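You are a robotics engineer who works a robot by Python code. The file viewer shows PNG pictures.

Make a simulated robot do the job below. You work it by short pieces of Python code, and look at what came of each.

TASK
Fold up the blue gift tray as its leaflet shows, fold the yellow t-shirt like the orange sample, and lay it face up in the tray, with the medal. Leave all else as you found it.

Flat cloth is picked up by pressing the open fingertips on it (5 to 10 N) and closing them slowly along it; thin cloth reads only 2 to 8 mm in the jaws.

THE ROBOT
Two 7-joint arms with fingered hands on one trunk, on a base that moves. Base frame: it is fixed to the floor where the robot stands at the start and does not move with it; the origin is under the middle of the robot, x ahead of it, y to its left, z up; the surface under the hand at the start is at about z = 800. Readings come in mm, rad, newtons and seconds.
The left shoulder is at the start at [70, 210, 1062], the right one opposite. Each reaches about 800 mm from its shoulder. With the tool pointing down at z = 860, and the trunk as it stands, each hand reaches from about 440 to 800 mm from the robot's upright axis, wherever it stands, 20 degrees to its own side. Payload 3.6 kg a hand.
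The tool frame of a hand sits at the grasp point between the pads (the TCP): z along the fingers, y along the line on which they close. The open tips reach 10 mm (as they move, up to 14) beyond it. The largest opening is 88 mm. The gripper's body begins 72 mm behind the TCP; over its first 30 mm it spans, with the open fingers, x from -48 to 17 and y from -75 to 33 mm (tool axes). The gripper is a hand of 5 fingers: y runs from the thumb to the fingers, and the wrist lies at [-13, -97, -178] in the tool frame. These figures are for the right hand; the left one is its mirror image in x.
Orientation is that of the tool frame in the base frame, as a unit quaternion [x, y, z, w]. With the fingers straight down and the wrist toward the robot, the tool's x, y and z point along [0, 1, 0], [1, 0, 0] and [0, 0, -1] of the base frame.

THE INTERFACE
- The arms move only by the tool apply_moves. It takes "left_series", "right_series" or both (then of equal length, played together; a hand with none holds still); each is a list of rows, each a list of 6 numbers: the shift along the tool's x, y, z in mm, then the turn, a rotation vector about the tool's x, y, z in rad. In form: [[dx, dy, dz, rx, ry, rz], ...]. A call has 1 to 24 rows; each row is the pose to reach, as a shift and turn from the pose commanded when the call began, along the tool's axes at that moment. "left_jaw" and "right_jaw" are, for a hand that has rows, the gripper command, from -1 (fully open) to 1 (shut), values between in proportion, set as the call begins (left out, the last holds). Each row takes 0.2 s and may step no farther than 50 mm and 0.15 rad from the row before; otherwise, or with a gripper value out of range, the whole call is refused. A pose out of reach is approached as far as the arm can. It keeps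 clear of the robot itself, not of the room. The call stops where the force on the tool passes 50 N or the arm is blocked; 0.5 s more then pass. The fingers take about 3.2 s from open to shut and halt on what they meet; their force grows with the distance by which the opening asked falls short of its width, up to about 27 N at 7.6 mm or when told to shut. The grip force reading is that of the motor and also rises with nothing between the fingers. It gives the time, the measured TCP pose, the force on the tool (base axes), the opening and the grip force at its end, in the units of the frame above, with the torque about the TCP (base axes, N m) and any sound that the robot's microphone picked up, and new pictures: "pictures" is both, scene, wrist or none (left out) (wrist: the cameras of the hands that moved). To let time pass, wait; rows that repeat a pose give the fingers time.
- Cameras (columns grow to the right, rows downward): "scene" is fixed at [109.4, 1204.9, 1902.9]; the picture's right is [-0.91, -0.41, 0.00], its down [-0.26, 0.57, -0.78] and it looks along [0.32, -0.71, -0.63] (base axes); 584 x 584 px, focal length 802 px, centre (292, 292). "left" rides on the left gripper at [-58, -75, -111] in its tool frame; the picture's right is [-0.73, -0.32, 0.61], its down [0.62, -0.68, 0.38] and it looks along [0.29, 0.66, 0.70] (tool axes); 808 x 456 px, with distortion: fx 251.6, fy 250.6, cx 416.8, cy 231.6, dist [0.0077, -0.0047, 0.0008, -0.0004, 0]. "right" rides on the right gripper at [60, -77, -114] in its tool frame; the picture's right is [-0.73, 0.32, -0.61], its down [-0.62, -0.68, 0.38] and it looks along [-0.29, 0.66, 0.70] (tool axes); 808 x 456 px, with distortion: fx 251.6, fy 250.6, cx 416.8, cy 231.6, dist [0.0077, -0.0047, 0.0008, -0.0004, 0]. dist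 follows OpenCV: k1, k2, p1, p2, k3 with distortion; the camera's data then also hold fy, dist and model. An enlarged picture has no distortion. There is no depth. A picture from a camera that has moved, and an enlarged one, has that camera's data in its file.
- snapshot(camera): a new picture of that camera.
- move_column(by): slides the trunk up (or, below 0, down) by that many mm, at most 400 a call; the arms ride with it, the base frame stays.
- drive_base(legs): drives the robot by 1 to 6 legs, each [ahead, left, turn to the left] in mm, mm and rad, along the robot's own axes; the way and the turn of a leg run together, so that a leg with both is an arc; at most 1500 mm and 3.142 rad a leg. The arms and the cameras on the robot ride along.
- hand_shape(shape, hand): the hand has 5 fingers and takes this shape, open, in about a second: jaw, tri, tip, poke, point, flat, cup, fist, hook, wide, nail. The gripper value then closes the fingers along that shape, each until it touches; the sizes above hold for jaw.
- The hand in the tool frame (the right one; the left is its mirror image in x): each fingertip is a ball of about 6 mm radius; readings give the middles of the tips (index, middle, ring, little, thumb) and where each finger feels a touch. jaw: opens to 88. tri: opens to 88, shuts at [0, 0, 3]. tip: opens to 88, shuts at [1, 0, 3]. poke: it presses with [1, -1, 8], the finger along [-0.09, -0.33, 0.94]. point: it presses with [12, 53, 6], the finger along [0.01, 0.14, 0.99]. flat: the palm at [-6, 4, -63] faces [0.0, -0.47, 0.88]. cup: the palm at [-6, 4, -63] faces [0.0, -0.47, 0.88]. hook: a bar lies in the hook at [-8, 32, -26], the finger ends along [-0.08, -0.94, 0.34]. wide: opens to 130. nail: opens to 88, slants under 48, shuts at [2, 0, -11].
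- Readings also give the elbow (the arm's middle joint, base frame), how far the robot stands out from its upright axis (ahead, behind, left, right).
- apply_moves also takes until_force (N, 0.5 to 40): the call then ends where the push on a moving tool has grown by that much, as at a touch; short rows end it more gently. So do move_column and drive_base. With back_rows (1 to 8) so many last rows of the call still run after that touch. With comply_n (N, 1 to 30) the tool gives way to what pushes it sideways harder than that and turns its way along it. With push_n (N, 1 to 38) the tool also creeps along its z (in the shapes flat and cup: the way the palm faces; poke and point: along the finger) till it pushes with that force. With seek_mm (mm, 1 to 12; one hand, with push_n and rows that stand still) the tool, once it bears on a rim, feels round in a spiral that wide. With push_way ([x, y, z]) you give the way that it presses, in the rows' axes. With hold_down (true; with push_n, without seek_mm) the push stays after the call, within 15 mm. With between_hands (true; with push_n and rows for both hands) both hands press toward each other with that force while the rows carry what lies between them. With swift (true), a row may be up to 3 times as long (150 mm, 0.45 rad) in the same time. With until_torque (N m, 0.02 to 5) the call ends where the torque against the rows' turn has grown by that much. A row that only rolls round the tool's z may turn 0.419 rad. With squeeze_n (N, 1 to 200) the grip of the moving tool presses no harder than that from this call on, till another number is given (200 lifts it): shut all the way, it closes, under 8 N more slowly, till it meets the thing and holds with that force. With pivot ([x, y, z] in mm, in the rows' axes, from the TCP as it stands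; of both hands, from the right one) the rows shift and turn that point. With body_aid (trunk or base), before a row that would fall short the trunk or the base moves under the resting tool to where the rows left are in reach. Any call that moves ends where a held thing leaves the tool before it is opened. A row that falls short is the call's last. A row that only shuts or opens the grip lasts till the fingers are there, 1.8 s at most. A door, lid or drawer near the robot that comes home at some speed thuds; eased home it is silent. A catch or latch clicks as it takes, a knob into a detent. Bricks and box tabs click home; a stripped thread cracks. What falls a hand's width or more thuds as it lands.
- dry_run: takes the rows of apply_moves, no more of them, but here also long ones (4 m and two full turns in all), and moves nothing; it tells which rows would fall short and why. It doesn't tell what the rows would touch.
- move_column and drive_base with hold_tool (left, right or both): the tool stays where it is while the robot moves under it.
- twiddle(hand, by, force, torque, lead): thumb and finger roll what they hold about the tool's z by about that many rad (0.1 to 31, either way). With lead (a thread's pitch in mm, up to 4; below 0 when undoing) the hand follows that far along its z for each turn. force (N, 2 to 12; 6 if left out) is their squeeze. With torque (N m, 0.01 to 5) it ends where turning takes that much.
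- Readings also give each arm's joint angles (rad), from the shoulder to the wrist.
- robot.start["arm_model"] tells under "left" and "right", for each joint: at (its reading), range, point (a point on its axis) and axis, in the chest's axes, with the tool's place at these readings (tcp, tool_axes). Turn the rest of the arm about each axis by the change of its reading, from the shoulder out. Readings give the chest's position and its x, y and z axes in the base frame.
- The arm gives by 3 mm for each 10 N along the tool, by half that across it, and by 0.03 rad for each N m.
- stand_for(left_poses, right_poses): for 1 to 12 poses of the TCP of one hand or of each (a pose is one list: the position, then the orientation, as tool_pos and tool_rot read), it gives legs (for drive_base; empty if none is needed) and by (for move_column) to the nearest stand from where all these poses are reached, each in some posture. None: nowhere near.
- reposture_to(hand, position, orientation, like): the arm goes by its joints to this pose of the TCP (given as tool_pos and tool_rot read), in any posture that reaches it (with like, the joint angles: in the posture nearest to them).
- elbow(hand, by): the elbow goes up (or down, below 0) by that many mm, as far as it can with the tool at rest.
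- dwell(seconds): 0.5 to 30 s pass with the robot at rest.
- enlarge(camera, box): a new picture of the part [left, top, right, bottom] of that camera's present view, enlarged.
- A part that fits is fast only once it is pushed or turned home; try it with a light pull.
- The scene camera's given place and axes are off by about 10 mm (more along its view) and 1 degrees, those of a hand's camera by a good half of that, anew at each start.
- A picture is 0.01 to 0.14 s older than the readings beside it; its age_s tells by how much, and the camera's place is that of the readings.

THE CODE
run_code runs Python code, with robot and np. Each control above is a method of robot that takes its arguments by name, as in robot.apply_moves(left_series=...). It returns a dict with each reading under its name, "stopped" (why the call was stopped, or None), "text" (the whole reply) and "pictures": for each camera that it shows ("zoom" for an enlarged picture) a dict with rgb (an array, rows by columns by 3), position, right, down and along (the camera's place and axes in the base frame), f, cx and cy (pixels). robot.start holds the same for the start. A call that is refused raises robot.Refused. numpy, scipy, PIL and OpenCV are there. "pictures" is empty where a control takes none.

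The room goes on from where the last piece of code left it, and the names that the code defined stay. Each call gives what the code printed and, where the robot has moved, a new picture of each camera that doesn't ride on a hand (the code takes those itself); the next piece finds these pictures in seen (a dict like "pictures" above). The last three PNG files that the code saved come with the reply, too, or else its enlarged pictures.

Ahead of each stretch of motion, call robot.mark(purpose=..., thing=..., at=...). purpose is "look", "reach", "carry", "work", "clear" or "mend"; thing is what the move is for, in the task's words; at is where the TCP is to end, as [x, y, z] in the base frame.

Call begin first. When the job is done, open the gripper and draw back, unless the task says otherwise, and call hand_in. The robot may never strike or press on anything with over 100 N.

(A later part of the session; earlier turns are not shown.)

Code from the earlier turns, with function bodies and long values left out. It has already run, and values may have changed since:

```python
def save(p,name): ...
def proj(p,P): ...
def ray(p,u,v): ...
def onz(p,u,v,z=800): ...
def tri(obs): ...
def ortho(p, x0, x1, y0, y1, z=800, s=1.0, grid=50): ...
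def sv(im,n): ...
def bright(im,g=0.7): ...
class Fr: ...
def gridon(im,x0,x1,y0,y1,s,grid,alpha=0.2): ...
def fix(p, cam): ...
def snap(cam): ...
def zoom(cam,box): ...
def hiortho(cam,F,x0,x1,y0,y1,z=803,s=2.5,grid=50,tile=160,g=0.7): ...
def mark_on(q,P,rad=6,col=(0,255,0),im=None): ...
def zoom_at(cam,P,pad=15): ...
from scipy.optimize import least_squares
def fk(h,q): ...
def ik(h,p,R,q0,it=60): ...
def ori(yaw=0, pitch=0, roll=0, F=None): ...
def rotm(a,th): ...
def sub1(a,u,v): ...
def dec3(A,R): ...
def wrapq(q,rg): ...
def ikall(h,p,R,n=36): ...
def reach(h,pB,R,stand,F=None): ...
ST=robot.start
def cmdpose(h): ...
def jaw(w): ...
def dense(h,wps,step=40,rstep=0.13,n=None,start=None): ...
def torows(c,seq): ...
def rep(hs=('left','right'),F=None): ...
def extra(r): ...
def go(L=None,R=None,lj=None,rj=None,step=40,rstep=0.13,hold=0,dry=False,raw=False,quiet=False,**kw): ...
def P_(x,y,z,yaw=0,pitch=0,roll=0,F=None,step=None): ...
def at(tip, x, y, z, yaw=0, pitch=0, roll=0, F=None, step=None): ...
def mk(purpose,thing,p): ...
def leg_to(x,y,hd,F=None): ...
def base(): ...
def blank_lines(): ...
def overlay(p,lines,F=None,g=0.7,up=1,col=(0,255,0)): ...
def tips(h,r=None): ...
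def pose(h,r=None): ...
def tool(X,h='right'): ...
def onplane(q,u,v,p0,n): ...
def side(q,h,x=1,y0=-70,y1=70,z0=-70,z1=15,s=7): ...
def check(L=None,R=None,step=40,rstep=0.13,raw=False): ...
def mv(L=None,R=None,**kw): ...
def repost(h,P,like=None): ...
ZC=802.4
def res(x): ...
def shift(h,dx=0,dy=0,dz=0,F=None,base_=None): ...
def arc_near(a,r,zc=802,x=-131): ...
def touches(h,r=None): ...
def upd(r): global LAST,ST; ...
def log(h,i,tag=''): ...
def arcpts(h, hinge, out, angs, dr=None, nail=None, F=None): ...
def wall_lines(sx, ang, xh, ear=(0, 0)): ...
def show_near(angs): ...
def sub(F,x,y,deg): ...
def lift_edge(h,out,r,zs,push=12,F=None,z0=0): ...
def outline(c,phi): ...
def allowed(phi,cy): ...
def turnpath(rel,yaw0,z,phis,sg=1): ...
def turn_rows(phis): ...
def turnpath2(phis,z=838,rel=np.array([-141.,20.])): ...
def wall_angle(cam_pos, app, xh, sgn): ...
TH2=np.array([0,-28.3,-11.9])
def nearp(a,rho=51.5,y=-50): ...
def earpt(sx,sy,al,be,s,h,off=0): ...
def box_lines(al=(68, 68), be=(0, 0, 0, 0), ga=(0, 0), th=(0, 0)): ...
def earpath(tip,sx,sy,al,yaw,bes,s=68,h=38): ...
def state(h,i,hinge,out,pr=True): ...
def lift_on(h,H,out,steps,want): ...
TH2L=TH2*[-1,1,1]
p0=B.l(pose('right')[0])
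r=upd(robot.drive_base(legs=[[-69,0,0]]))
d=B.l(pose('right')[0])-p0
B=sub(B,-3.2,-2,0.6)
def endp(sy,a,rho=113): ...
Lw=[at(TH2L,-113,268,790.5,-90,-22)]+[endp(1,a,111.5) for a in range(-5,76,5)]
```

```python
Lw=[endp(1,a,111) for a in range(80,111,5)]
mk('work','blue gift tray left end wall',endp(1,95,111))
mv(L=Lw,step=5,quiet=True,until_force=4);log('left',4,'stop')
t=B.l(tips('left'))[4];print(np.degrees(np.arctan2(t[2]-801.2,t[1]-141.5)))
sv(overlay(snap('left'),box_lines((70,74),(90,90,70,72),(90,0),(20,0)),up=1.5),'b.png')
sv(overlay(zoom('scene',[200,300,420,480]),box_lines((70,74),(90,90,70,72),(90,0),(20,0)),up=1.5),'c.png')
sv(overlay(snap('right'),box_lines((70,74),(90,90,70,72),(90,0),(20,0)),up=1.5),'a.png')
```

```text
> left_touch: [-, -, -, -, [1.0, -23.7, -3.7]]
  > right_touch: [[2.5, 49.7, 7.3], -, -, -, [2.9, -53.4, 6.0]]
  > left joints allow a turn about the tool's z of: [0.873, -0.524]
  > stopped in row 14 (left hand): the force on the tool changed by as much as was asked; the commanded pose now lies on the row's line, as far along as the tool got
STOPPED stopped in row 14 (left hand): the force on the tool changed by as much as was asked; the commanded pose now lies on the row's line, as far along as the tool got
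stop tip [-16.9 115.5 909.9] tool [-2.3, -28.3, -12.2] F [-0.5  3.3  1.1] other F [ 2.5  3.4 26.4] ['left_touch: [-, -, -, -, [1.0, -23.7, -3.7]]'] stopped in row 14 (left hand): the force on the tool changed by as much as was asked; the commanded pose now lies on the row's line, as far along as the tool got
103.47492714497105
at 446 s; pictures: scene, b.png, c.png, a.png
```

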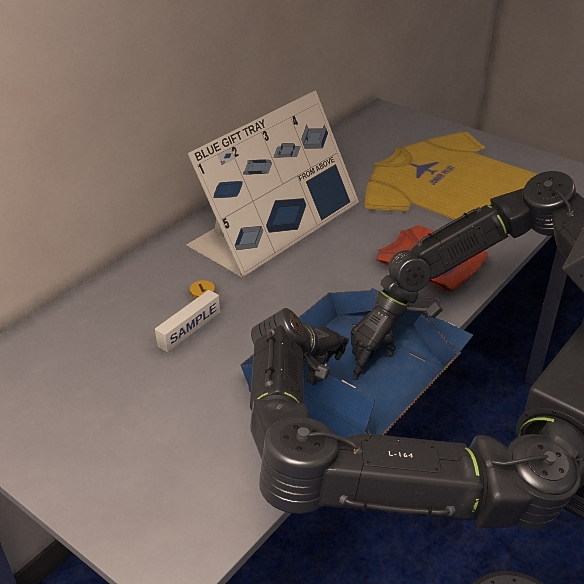

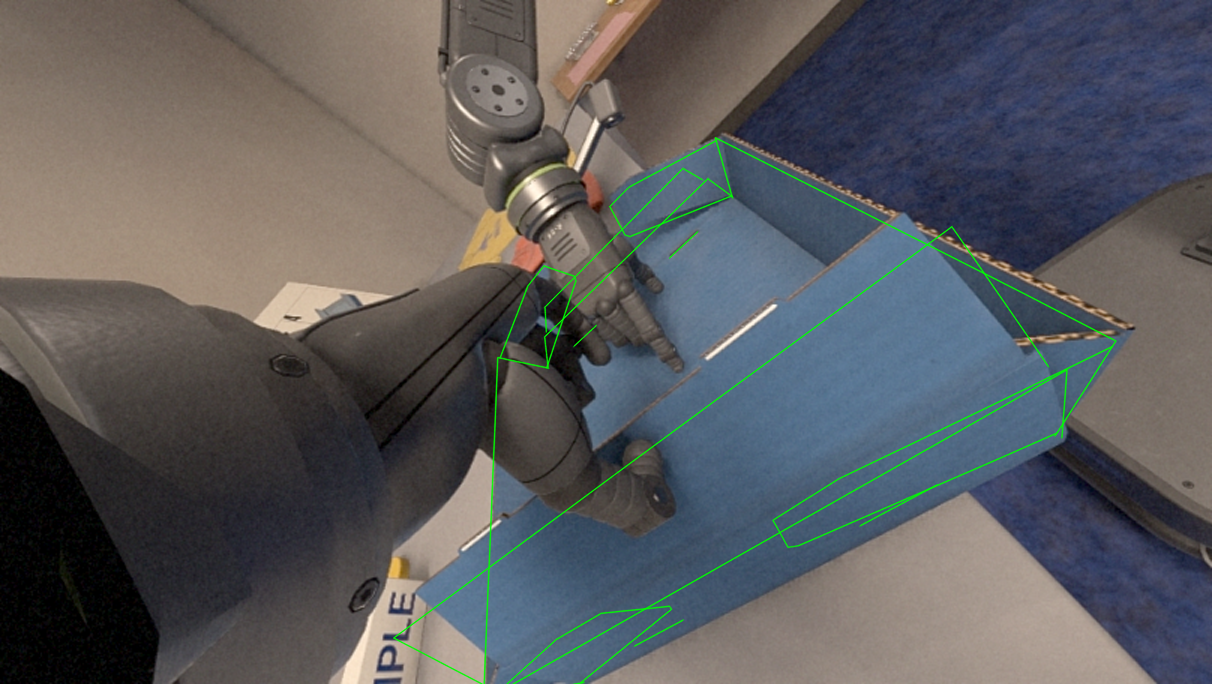

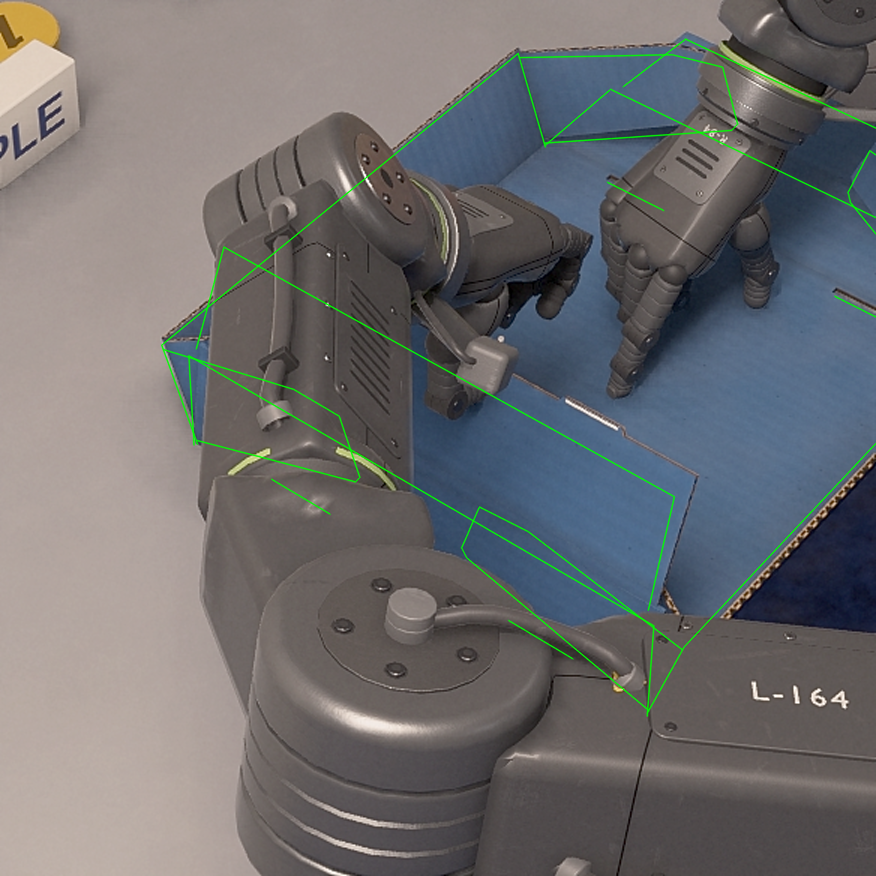

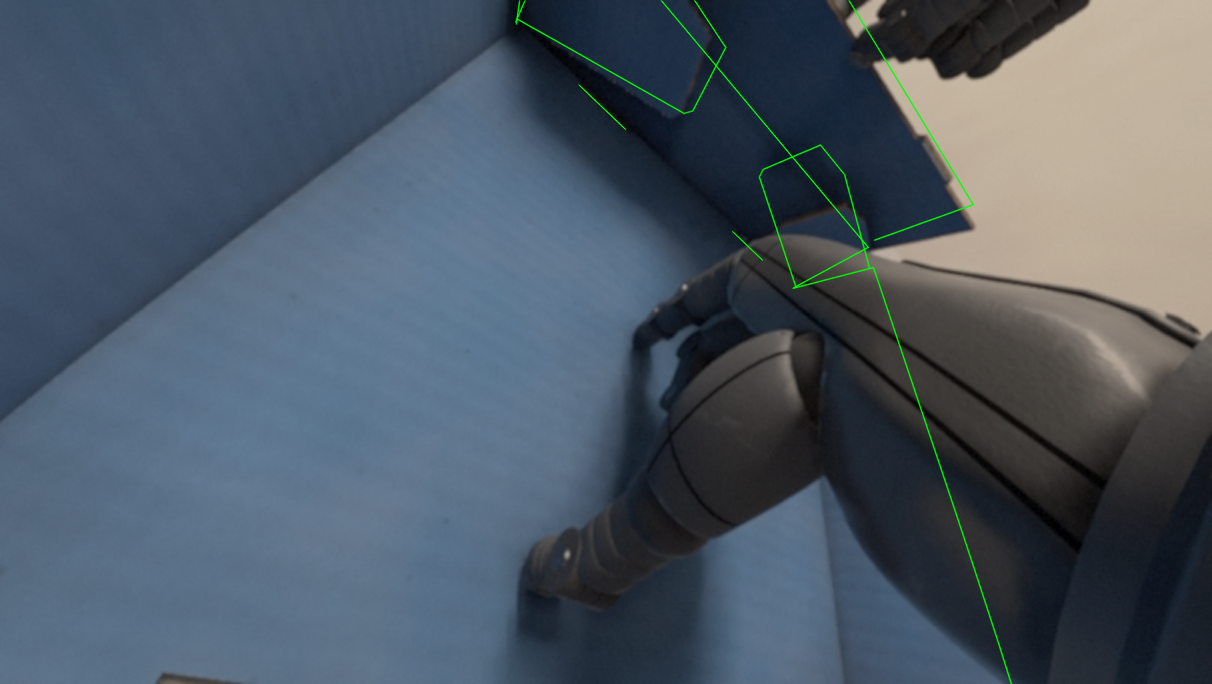

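```python
Lw=[endp(1,a,111) for a in (92,78,64)]+[at(TH2L,-15,141.5+113*np.cos(np.radians(a)),801.2+113*np.sin(np.radians(a)),-90,-8) for a in (50,38,32)]+[at(TH2L,-15,262,872,-90,-8),at(TH2L,-15,255,915,-90,-5)]
mk('clear','blue gift tray left end wall',Lw[-1])
mv(L=Lw,step=22,quiet=True);log('left',4,'off')
r=upd(robot.hand_shape(shape='jaw',hand='left'))
sv(overlay(snap('left'),box_lines((70,74),(75,75,70,72),(48,0),(0,0)),up=1.5),'b.png')
Lw=[P_(-18,150,922,-86),P_(-20,80,905,-82),P_(-20,62,865,-80),P_(-20,62,816,-80)]
Rw=[P_(-22,-64,850,80),P_(-35,-100,905,84),P_(-70,-220,905,90,-8),at(TH2,-110,-288,835,90,-20)]
mk('reach','blue gift tray right end wall',Rw[-1])
mv(L=Lw,R=Rw,lj=-1,rj=jaw(43),step=25)
go(L=[cmdpose('left')]*6,raw=True,push_n=26,hold_down=True,quiet=True);rep(('left',))
sv(hiortho('right',B,-240,150,-330,-50,z=801,s=2.5),'a.png')
sv(overlay(zoom('scene',[200,250,500,500]),box_lines((70,74),(75,75,70,72),(48,0),(0,0)),up=1.5),'c.png')
```

```text
off tip [-15.4 253.2 914.9] tool [0.1, -27.9, -11.8] F [ 0.4  0.9 -0.7] other F [ 1.9  4.4 26.6] [] None
  > left joints allow a turn about the tool's z of: [1.396, -0.175]
  > right joints allow a turn about the tool's z of: [0.873, -0.873]
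L tcp [-19.9  62.6 816.5] y [ 0.18 -0.98 -0.  ] z [-0.  0. -1.] F [ 0.8  0.1 -0.1] w 81.6 g 0.1 q [ 1.76  0.65 -2.04  1.77  2.01 -0.61 -0.56]
R tcp [-111.  -259.4  826.8] y [-0.    0.93  0.36] z [ 0.    0.36 -0.93] F [ 0.6 -1.1 -1.5] w 43.2 g 0.1 q [ 1.58  1.4  -1.91  1.81  2.59 -1.05 -1.64]
L tcp [-19.6  61.7 810. ] y [ 0.18 -0.98  0.03] z [ 0.01 -0.03 -1.  ] F [-1.9  5.6 27.7] w 86.0 g 0.0 q [ 1.72  0.67 -2.02  1.76  2.   -0.58 -0.59]
at 460 s; pictures: scene, b.png, a.png, c.png
```

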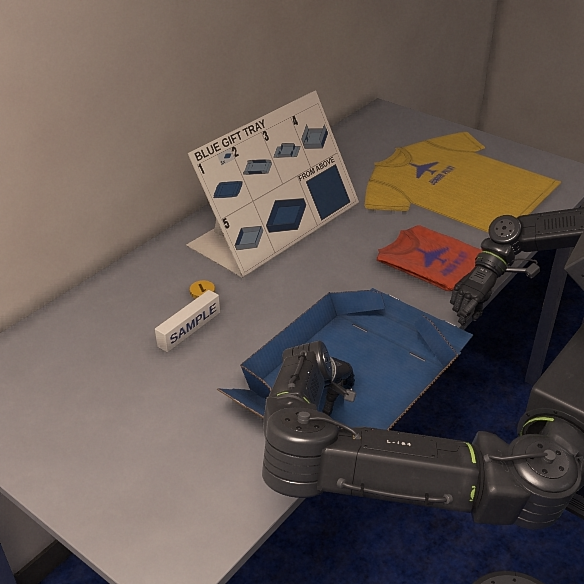

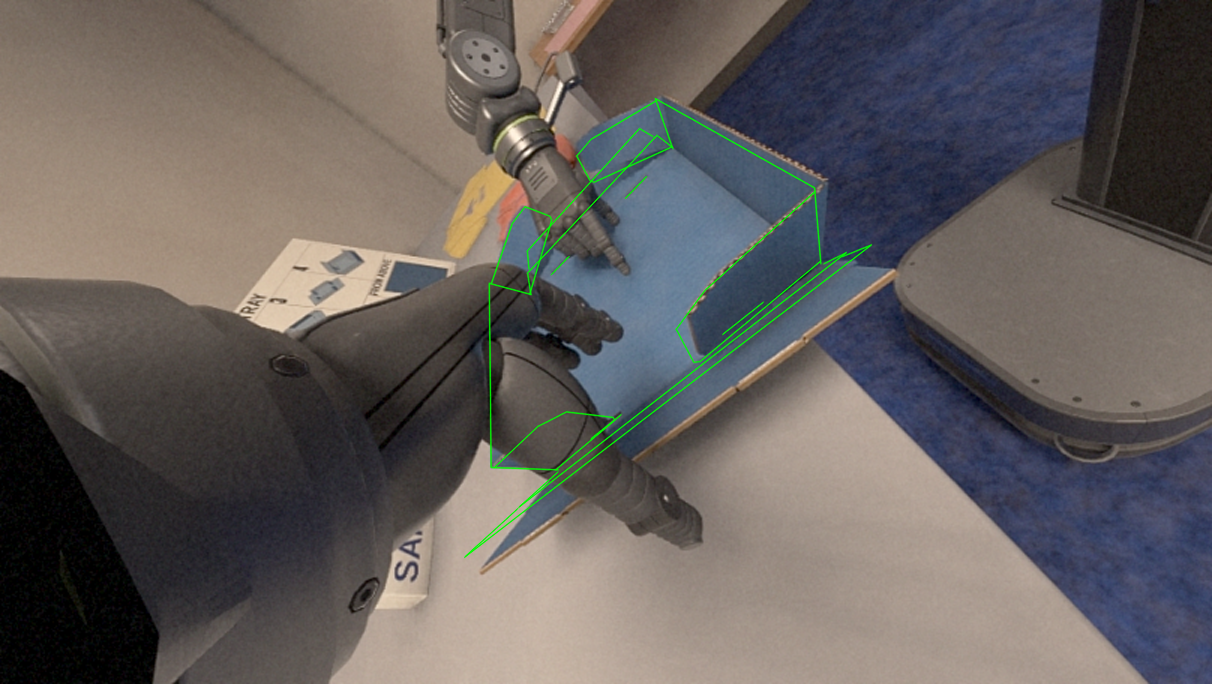

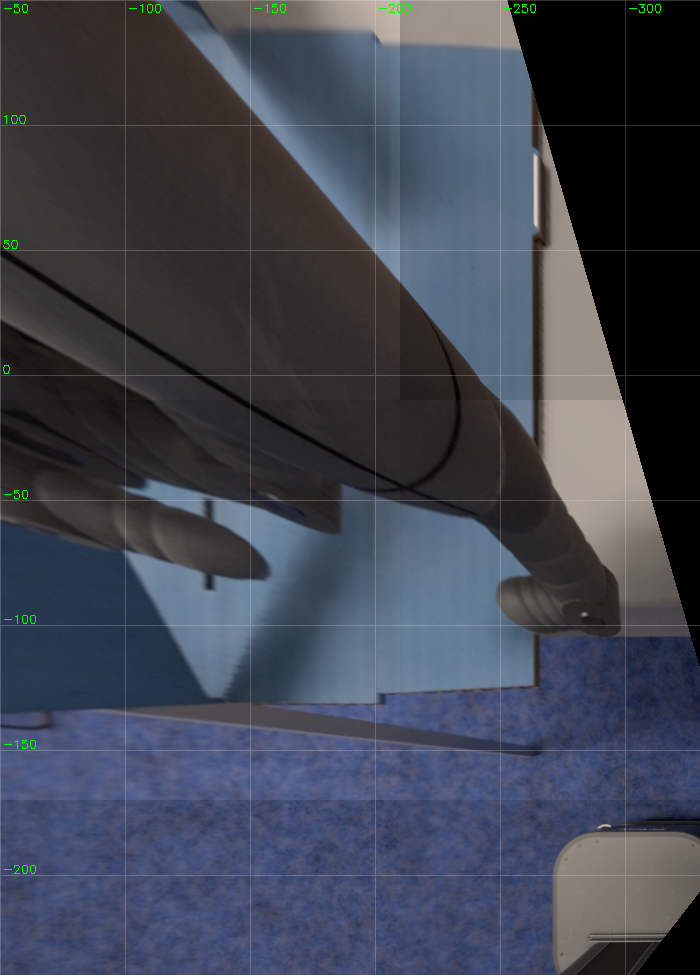

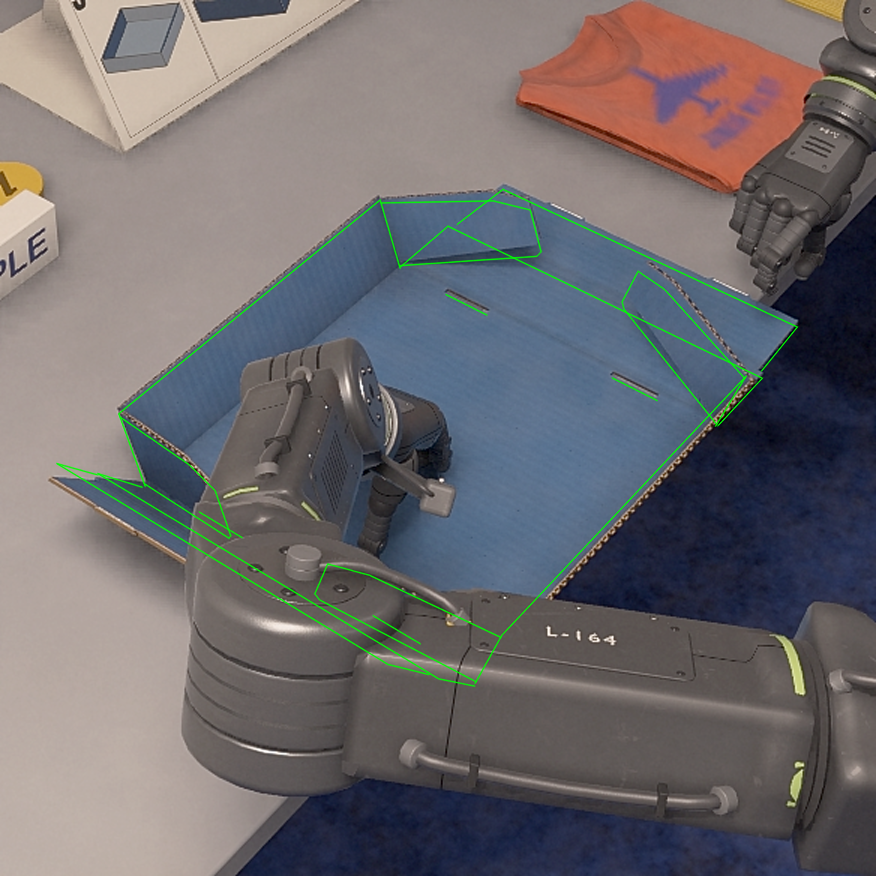

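```python
mk('work','blue gift tray right end wall',endp(-1,100,111))
mv(R=[at(TH2,-112,-286,810,90,-21.5),at(TH2,-112,-283,790.5,90,-22),at(TH2,-112,-268,790.5,90,-22)]+[endp(-1,a,111.5) for a in (-5,0,5,10)],step=11,quiet=True);log('right',4,'10')
if touches('right'):
    mv(R=[endp(-1,a,111.5) for a in range(15,101,5)],step=12,quiet=True,hold=2);log('right',4,'100')
sv(bright(snap('right')['rgb'],.6),'b.png')
sv(overlay(zoom('scene',[300,250,500,420]),box_lines((68,71),(75,75,105,105),(42,98),(0,10)),up=1.5),'c.png')
sv(bright(snap('left')['rgb'],.6),'a.png')
```

```text
10 tip [-112.6 -252.5  819.6] tool [-0.3, -29.5, -11.8] F [ 0.3 -1.3 -3.8] other F [-2.   4.8 25. ] ['right_touch: [-, -, -, -, [0.1, -25.0, -14.6]]'] None
100 tip [ -16.7 -122.9  909.3] tool [2.1, -29.4, -11.5] F [ 0.7 -4.1 -0.3] other F [-2.   5.5 26.1] ['right_touch: [-, -, -, -, [-0.9, -24.9, -4.3]]'] None
at 470 s; pictures: scene, b.png, c.png, a.png
```

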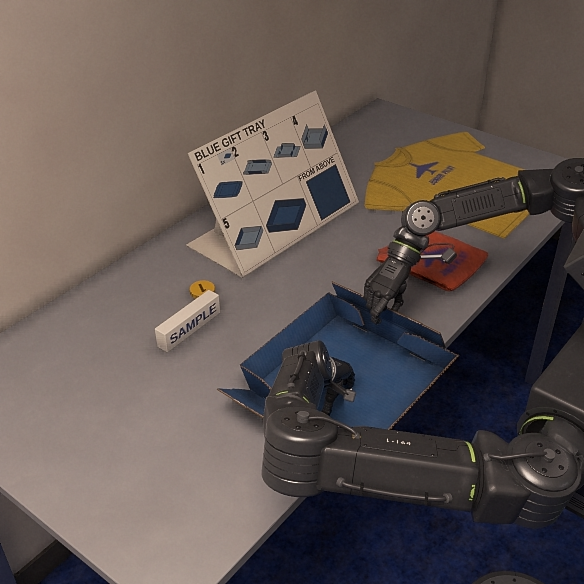

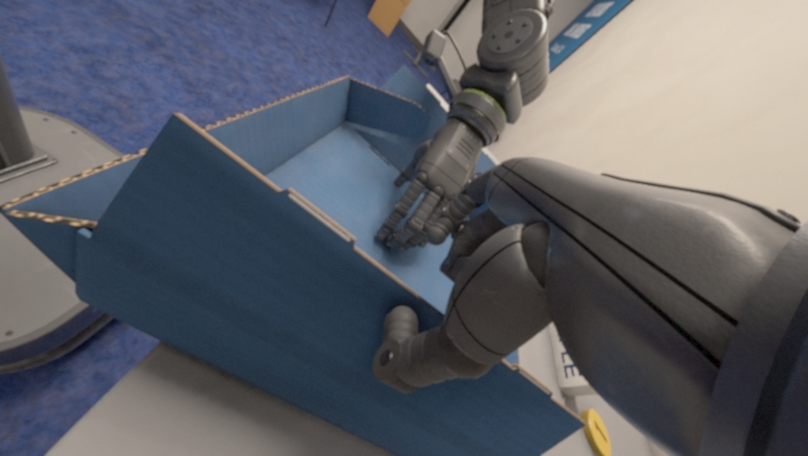

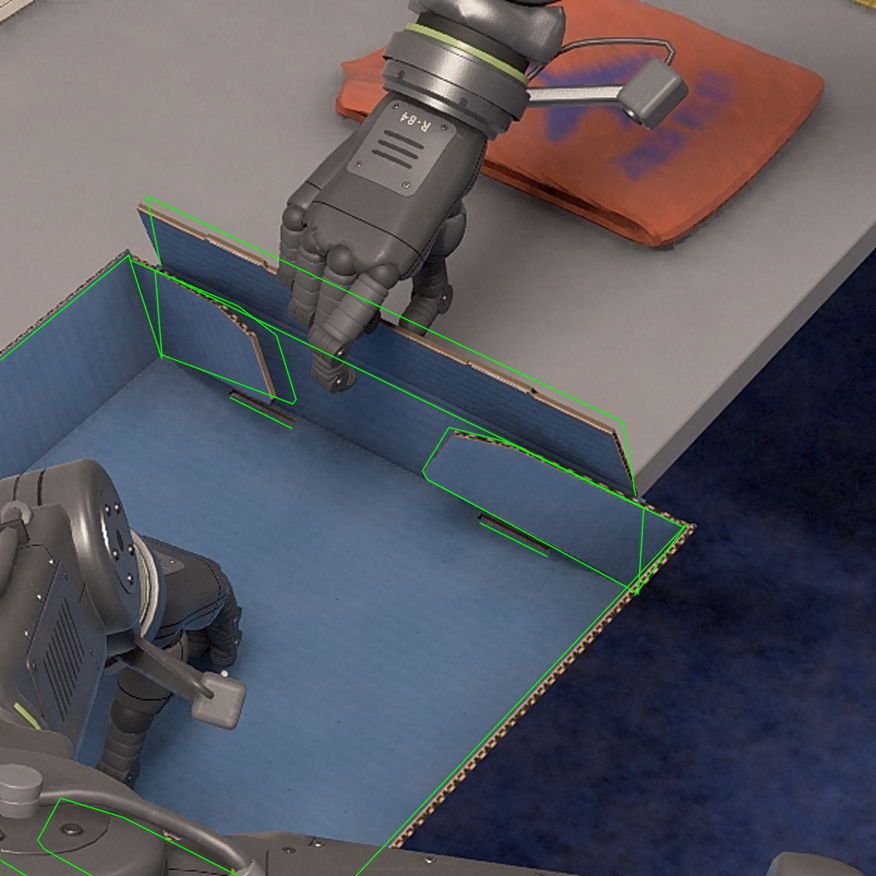

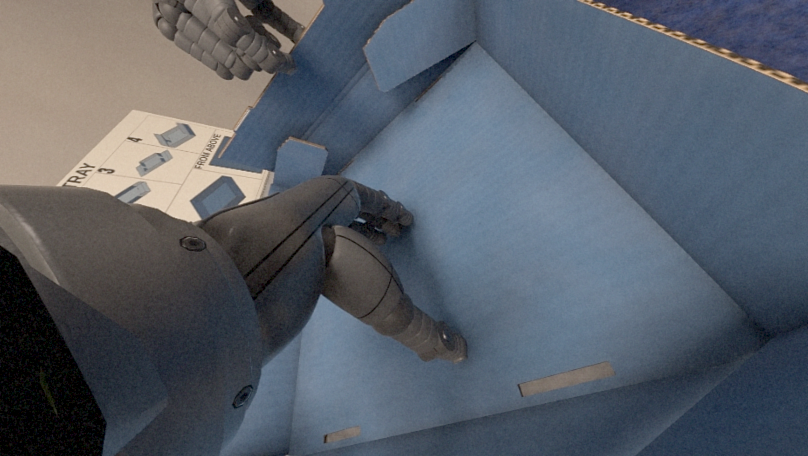

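```python
Rw=[endp(-1,a,111) for a in (88,76,64)]+[at(TH2,-15,-(141.5+113*np.cos(np.radians(a))),801.2+113*np.sin(np.radians(a)),90,-8) for a in (50,38,31)]+[at(TH2,-12,-265,868,90,-8),at(TH2,-9,-310,880,90,-10)]
mk('reach','blue gift tray right inner wall',Rw[-1])
mv(R=Rw,step=22,quiet=True)
r=upd(robot.hand_shape(shape='jaw',hand='right'));print(B.l(tips('right')).round(1))
def fing(sy,yy,z,w,pitch,x=0):
    # middle fingertip at distance yy from the tray's middle, on side sy
    return at(np.array([9*sy,w/2+6.2,2.5]),x,sy*yy,z,-90*sy,pitch)
def flap_pt(a,rho=105): return 141.5+rho*np.cos(np.radians(a)),801.2+rho*np.sin(np.radians(a))
def inner_pt(psi,rho=43):
    fy=np.interp(psi,[130,195],[132.5,138.5]);p=np.radians(psi)
    return fy+rho*np.cos(p)+7.5*np.sin(p),862+rho*np.sin(p)-7.5*np.cos(p)
sv(overlay(zoom('scene',[300,250,500,420]),box_lines((68,68),(75,75,68,68),(42,42),(0,0)),up=1.5),'c.png')
```

```text
[[ -12.7 -232.3  879.1]
 [   1.  -237.1  876.1]
 [  16.5 -239.1  877.5]
 [  28.5 -245.3  889.9]
 [  -9.  -328.2  862. ]]
at 477 s; pictures: scene, c.png
```

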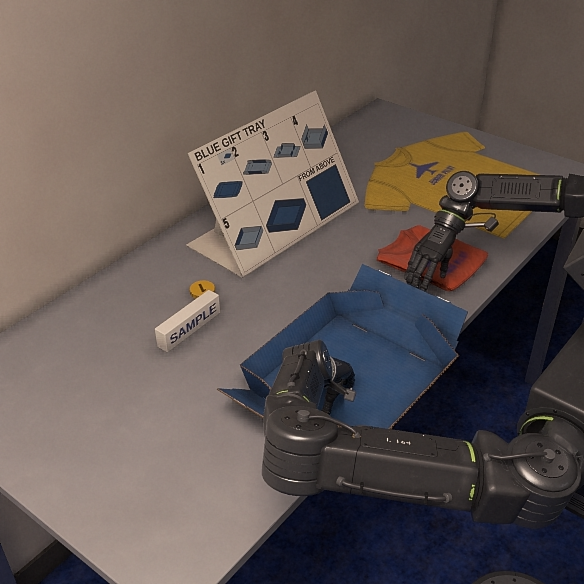

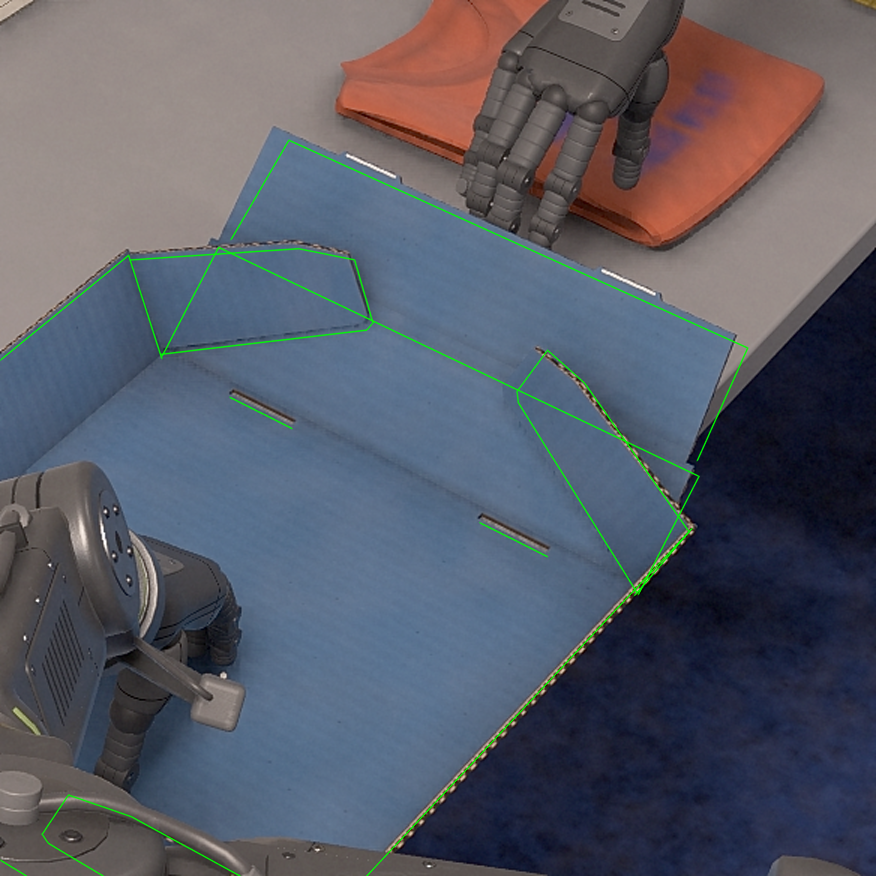

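```python
B=sub(B,0.5,-1.5,0)
Rw=[fing(-1,232,868,70,-10)]+[fing(-1,*flap_pt(a),np.interp(a,[40,70],[66,56]),-10) for a in range(42,93,10)]+[fing(-1,*inner_pt(p),56,-11) for p in range(112,153,10)]
mk('work','blue gift tray right inner wall',fing(-1,*inner_pt(180),56,-12))
mv(R=Rw,rj=jaw(56),step=11,quiet=True);log('right',1,'152')
ims=[bright(zoom('scene',[300,250,500,420])['rgb'],.6)];i2=[bright(snap('left')['rgb'],.6)]
mv(R=[fing(-1,*inner_pt(p),56,-12) for p in (162,172,182)],step=8,quiet=True);log('right',1,'182')
ims.append(bright(zoom('scene',[300,250,500,420])['rgb'],.6));i2.append(bright(snap('left')['rgb'],.6))
sv(np.hstack(ims),'c.png');sv(np.vstack(i2),'a.png');sv(bright(snap('right')['rgb'],.6),'b.png')
```

```text
152 tip [ -1.2 -98.1 891.7] tool [-8.2, 36.1, 2.9] F [ 0.3 -3.1  4.8] other F [-2.   4.6 25.3] ['right_touch: [[7.8, 36.0, 9.1], [-6.2, 35.8, 11.0], -, -, -]'] None
182 tip [ -0.8 -91.4 871.4] tool [-8.2, 36.1, 2.9] F [ 0.1 -0.2  8.1] other F [-0.8  2.7 24.4] ['right_touch: [[7.9, 39.0, 10.2], [-7.8, 35.6, 10.2], -, -, -]'] None
at 488 s; pictures: scene, c.png, a.png, b.png
```

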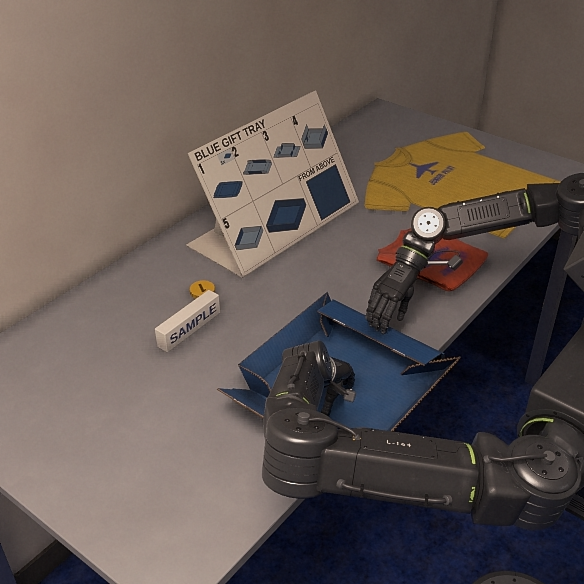

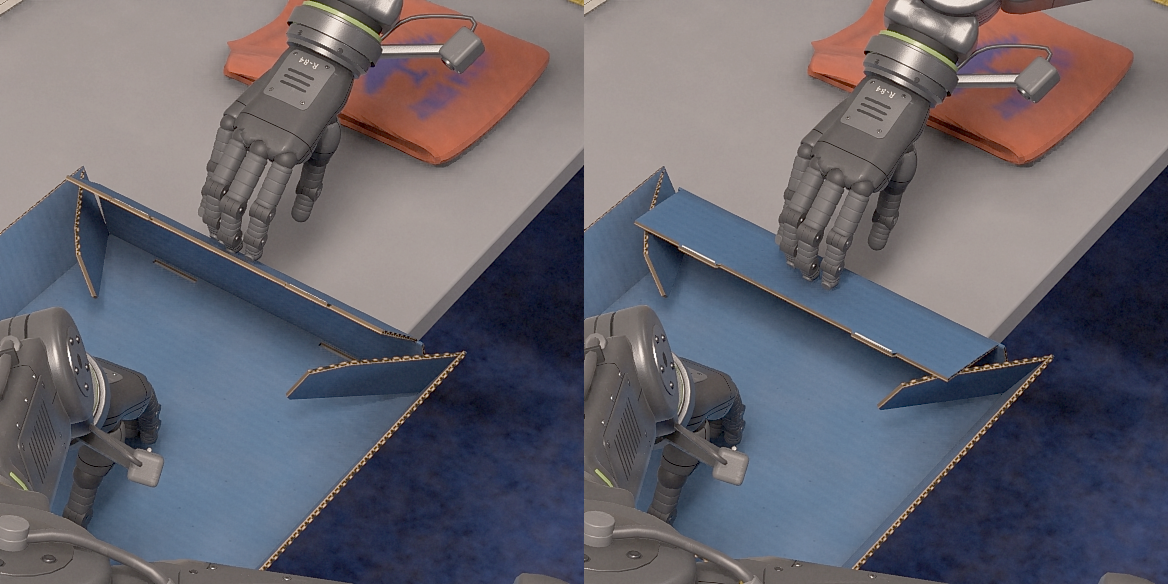

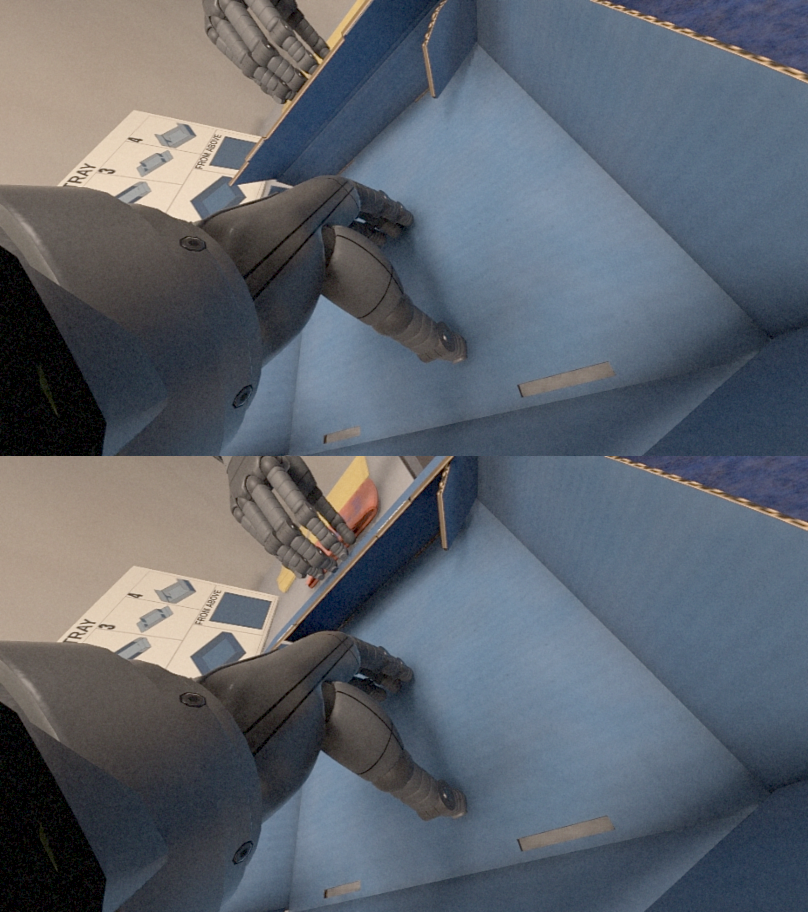

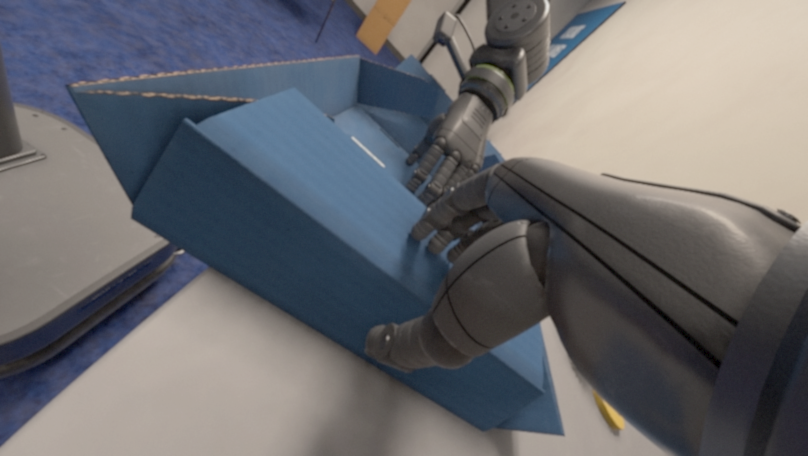

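```python
def fit_end(sy,pts,x0=(70,70,120,120,100,70),pr=True):
    # pts: list of (picture, name, u, v)
    def P(x,name):
        al={1:x[0],-1:x[1]};be={1:x[2],-1:x[3]};ga,th=x[4],x[5]
        kind,sx=name
        d=lambda a:np.array([0,sy*np.cos(np.radians(a)),np.sin(np.radians(a))]);H=np.array([0,sy*141.5,801.2]);X=np.array([1.,0,0])*sx
        A=H+59.5*d(ga);C=A+6*d(ga+th/2);E=C+55.5*d(ga+th)
        if kind=='wall': return earpt(sx,sy,al[sx],0,0,57.5)
        if kind=='eartop': return earpt(sx,sy,al[sx],be[sx],109,40)
        if kind=='earbot': return earpt(sx,sy,al[sx],be[sx],108,4)
        if kind=='fold': return A+132*X
        if kind=='edge': return E+125*X
    def f(x):
        r=[]
        for p,n,u,v in pts:
            X=B.w(P(x,n)+[x[6],x[7],0]);r+=list((proj(p,X)-[u,v])*((X-p['position'])@p['along'])/p['f'])
        return np.r_[r,(x[:6]-x0)*0.01,x[6:]*0.3]
    s=least_squares(f,np.r_[x0,0,0.]);print('far,near wall; far,near ear; outer; inner; dx,dy',s.x.round(1),'rms',np.sqrt(np.mean(s.fun**2)).round(2));return s.x
q=zoom('scene',[300,250,500,420]);pr_=snap('right')
x=fit_end(-1,[(q,('wall',1),665-584,169),(q,('wall',-1),1052-584,356),(q,('earbot',1),665-584,295),(q,('earbot',-1),881-584,407),(q,('eartop',-1),896-584,386),(q,('edge',1),638-584,221),(q,('edge',-1),947-584,379),(q,('fold',-1),1003-584,346),
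 (pr_,('wall',-1),68,85),(pr_,('fold',-1),186,120),(pr_,('edge',-1),294,89),(pr_,('fold',1),543,391)])
sv(overlay(q,box_lines(x[:2],(75,75,x[2],x[3]),(42,x[4]),(0,x[5])),up=1.5),'c.png')
```

```text
far,near wall; far,near ear; outer; inner; dx,dy [ 60.2  63.1 149.7 149.9 110.2  61.1   1.2  -1.7] rms 1.41
at 491 s; pictures: c.png
```

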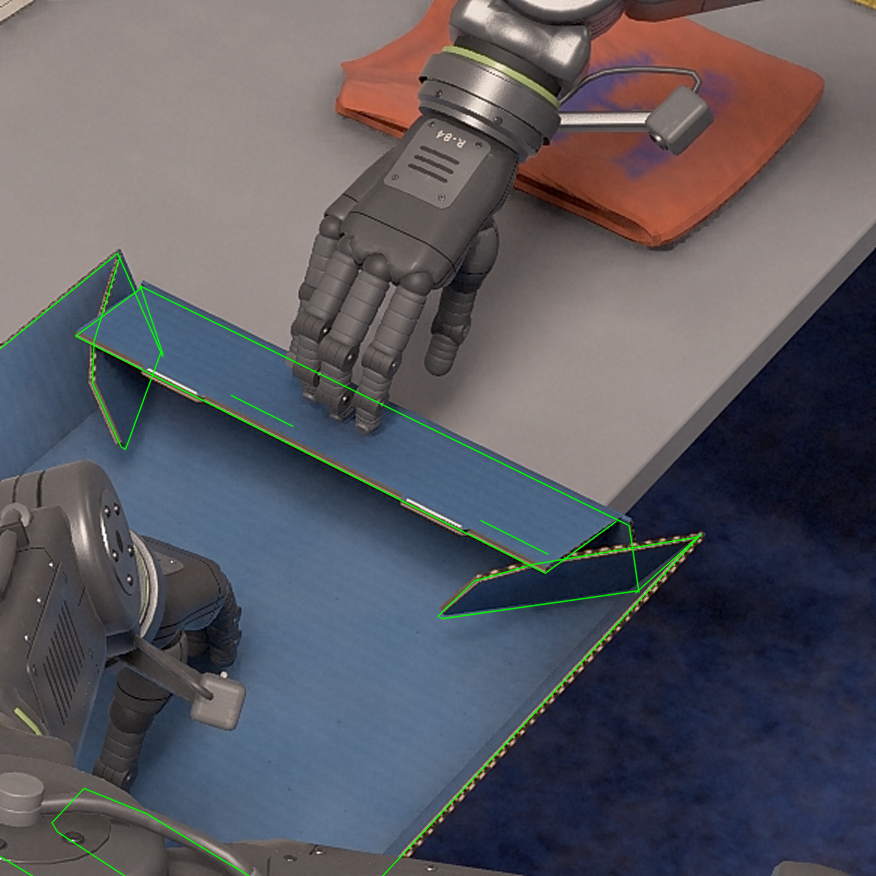

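```python
B=sub(B,1.0,-1.2,0)
def two_link(ga,psi,rho):
    g,p=np.radians([ga,psi]);m=(g+p)/2
    return 141.5+59.5*np.cos(g)+3*np.cos(m)+rho*np.cos(p)+7.5*np.sin(p),801.2+59.5*np.sin(g)+3*np.sin(m)+rho*np.sin(p)-7.5*np.cos(p)
print(two_link(110,171,30),B.l(tips('right'))[1])
Rw=[fing(-1,*two_link(g,p,31),57,-12) for g,p in ((100,171),(90,169),(82,163),(77,155),(75,149))]
mk('mend','blue gift tray right inner wall',Rw[-1])
mv(R=Rw,step=6,quiet=True);log('right',1,'out')
q=zoom('scene',[300,250,500,420]);pr_=snap('right')
sv(overlay(q,box_lines((70,70),(75,75,100,100),(42,75),(0,74)),up=1.5),'c.png');sv(bright(pr_['rgb'],.6),'b.png');sv(bright(snap('left')['rgb'],.6),'a.png')
```

```text
(np.float64(90.37753599190715), np.float64(871.1206421032654)) [ -1.78871215 -90.24393068 871.37144555]
out tip [   0.2 -135.3  881.6] tool [-9.4, 33.7, 3.1] F [ 0.8 -1.3 -1. ] other F [-1.9  4.  25.7] ['right_touch: [-, [-8.7, 48.2, -3.3], -, -, -]'] None
at 497 s; pictures: scene, c.png, b.png, a.png
```

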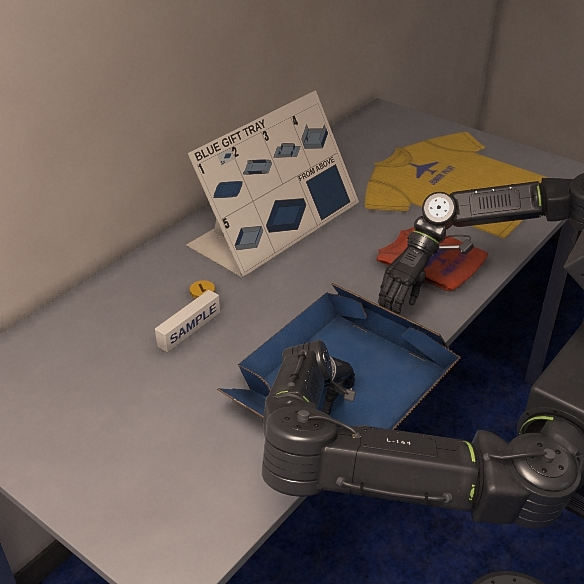

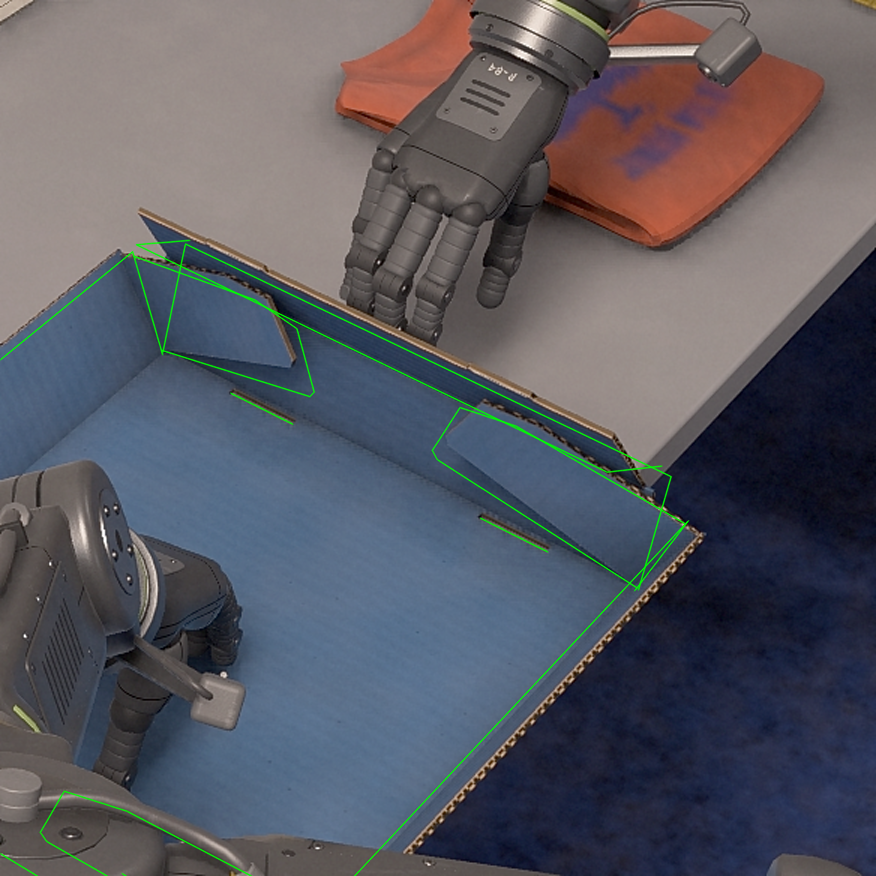

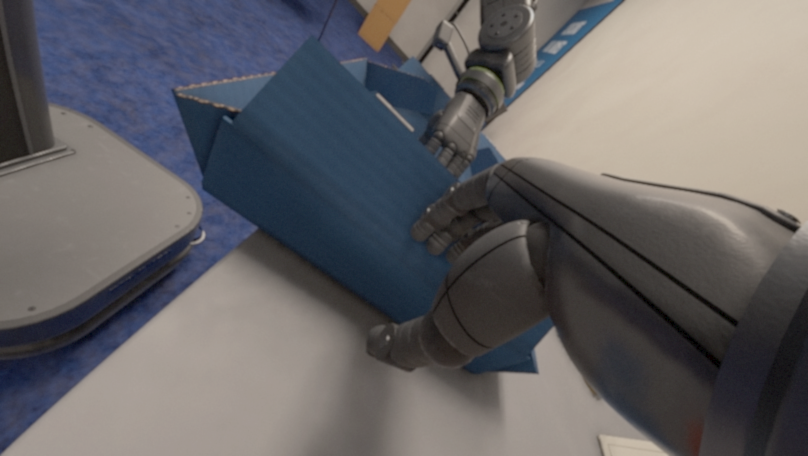

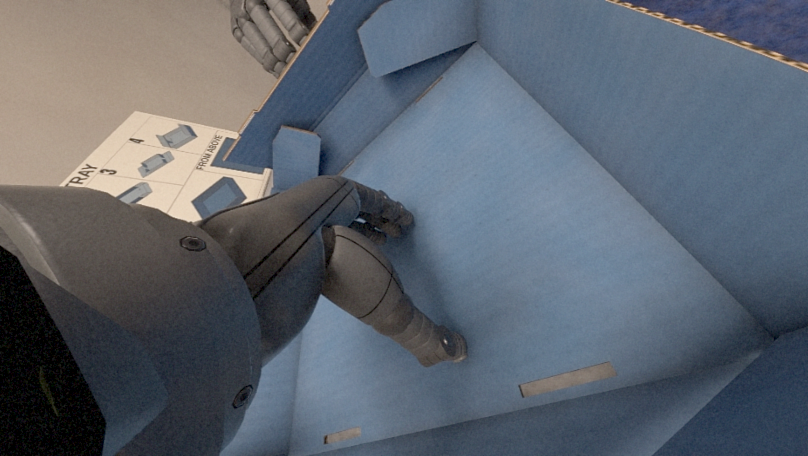

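```python
def edge_pt(ga,psi):
    g,p=np.radians([ga,psi]);m=(g+p)/2
    return np.array([141.5+59.5*np.cos(g)+6*np.cos(m)+55.5*np.cos(p),801.2+59.5*np.sin(g)+6*np.sin(m)+55.5*np.sin(p)])
print(edge_pt(52,80))
Rw=[fing(-1,165,880,57,-14),fing(-1,200,878,57,-18),fing(-1,222,890,50,-25),fing(-1,222,925,40,-34),fing(-1,190,945,34,-42)]
mk('mend','blue gift tray right inner wall',Rw[-1])
mv(R=Rw,rj=jaw(34),step=18)
q=zoom('scene',[300,250,500,420]);pr_=snap('right')
sv(bright(q['rgb'],.6),'c.png');sv(bright(pr_['rgb'],.6),'b.png')
```

```text
[190.2097515  908.22474288]
  > left_touch: [-, [7.5, 51.5, 10.0], -, -, [-4.2, -53.6, 6.2]]
  > right joints allow a turn about the tool's z of: [1.222, -0.175]
R tcp [  -8.3 -209.7  931.2] y [-0.    0.75  0.67] z [-0.    0.67 -0.75] F [ 0.3 -2.2 -3. ] w 32.6 g 0.0 q [ 1.32  1.08 -1.41  1.38  2.86 -1.27 -1.6 ]
at 502 s; pictures: scene, c.png, b.png
```

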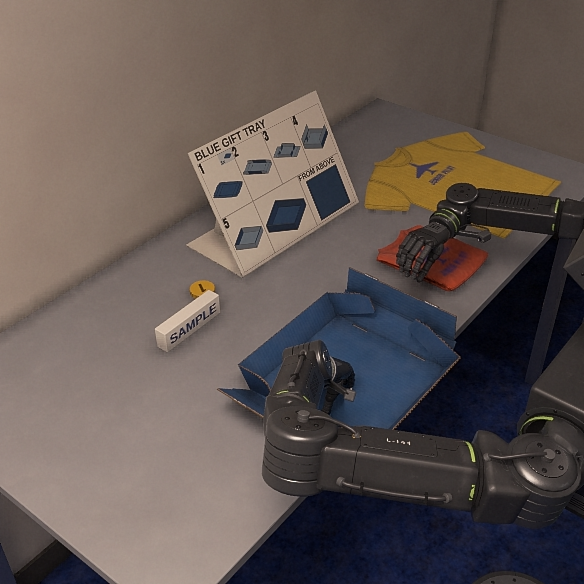

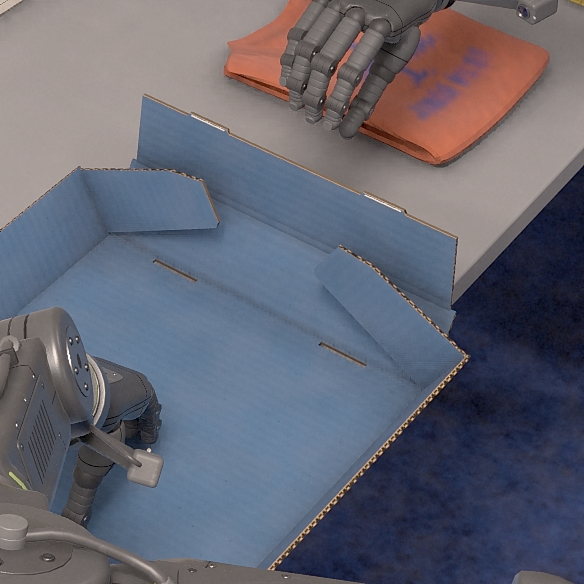

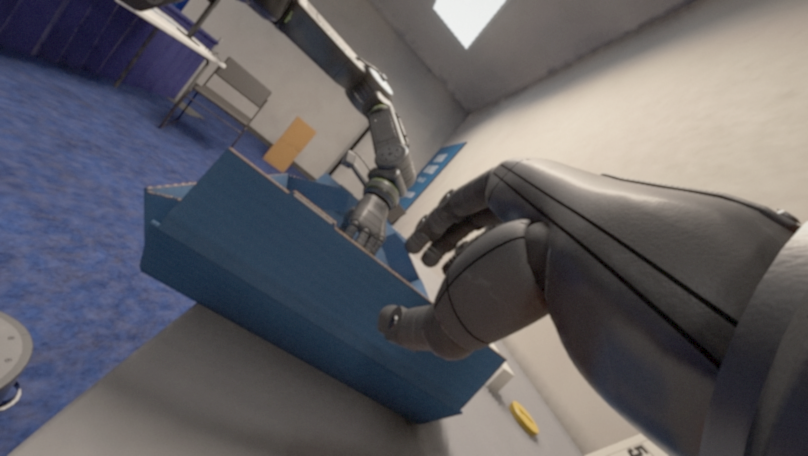

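```python
x=fit_end(-1,[(q,('wall',1),79,167),(q,('wall',-1),468,357),(q,('earbot',1),217,226),(q,('eartop',1),202,179),(q,('eartop',-1),318,268) if False else (q,('earbot',-1),318,276),(q,('edge',1),143,95),(q,('edge',-1),457,236),(q,('fold',-1),455,313),(q,('fold',1),132,161),
 (pr_,('wall',-1),145,189),(pr_,('fold',-1),150,221),(pr_,('edge',-1),231,148),(pr_,('edge',1),504,360),(pr_,('fold',1),462,411)],x0=(62,62,80,80,55,30))
print(edge_pt(x[4],x[4]+x[5]))
sv(overlay(q,box_lines(x[:2],(75,75,x[2],x[3]),(42,x[4]),(0,x[5])),up=1.5),'c.png')
sv(overlay(pr_,box_lines(x[:2],(75,75,x[2],x[3]),(42,x[4]),(0,x[5])),up=1.5),'b.png')
print(ST['right_fingertips'])
def lock(sy,ga,psi,w=12,a=16.5,up=0,x=0,pmax=10):
    p=np.radians(psi);d=np.array([np.cos(p),np.sin(p)]);n=np.array([np.sin(p),-np.cos(p)])
    T=edge_pt(ga,psi)+(up-a)*d+7.5*n;pitch=float(np.clip(18-(180-psi),-42,pmax))
    return at(np.array([0,-(w/2+6.3),2.8]),x-9,sy*T[0],T[1],-90*sy,pitch)
path=[(64,95),(74,108),(79,122),(80,135),(79,150),(76,165),(72,180),(68,188)]
print(check(R=[lock(-1,g,p) for g,p in path]))
```

```text
far,near wall; far,near ear; outer; inner; dx,dy [60.1 62.6 88.8 86.8 64.  27.3 -0.6  0.9] rms 0.99
[167.68436928 916.00246373]
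[[5.2, 22.0, 3.1], [-8.1, 23.3, 2.2], [-22.8, 23.0, -0.1], [-36.3, 25.4, -10.7], [0.0, -24.2, 1.5]]
(True, 'every row is in reach')
at 504 s; pictures: scene, c.png, b.png
```

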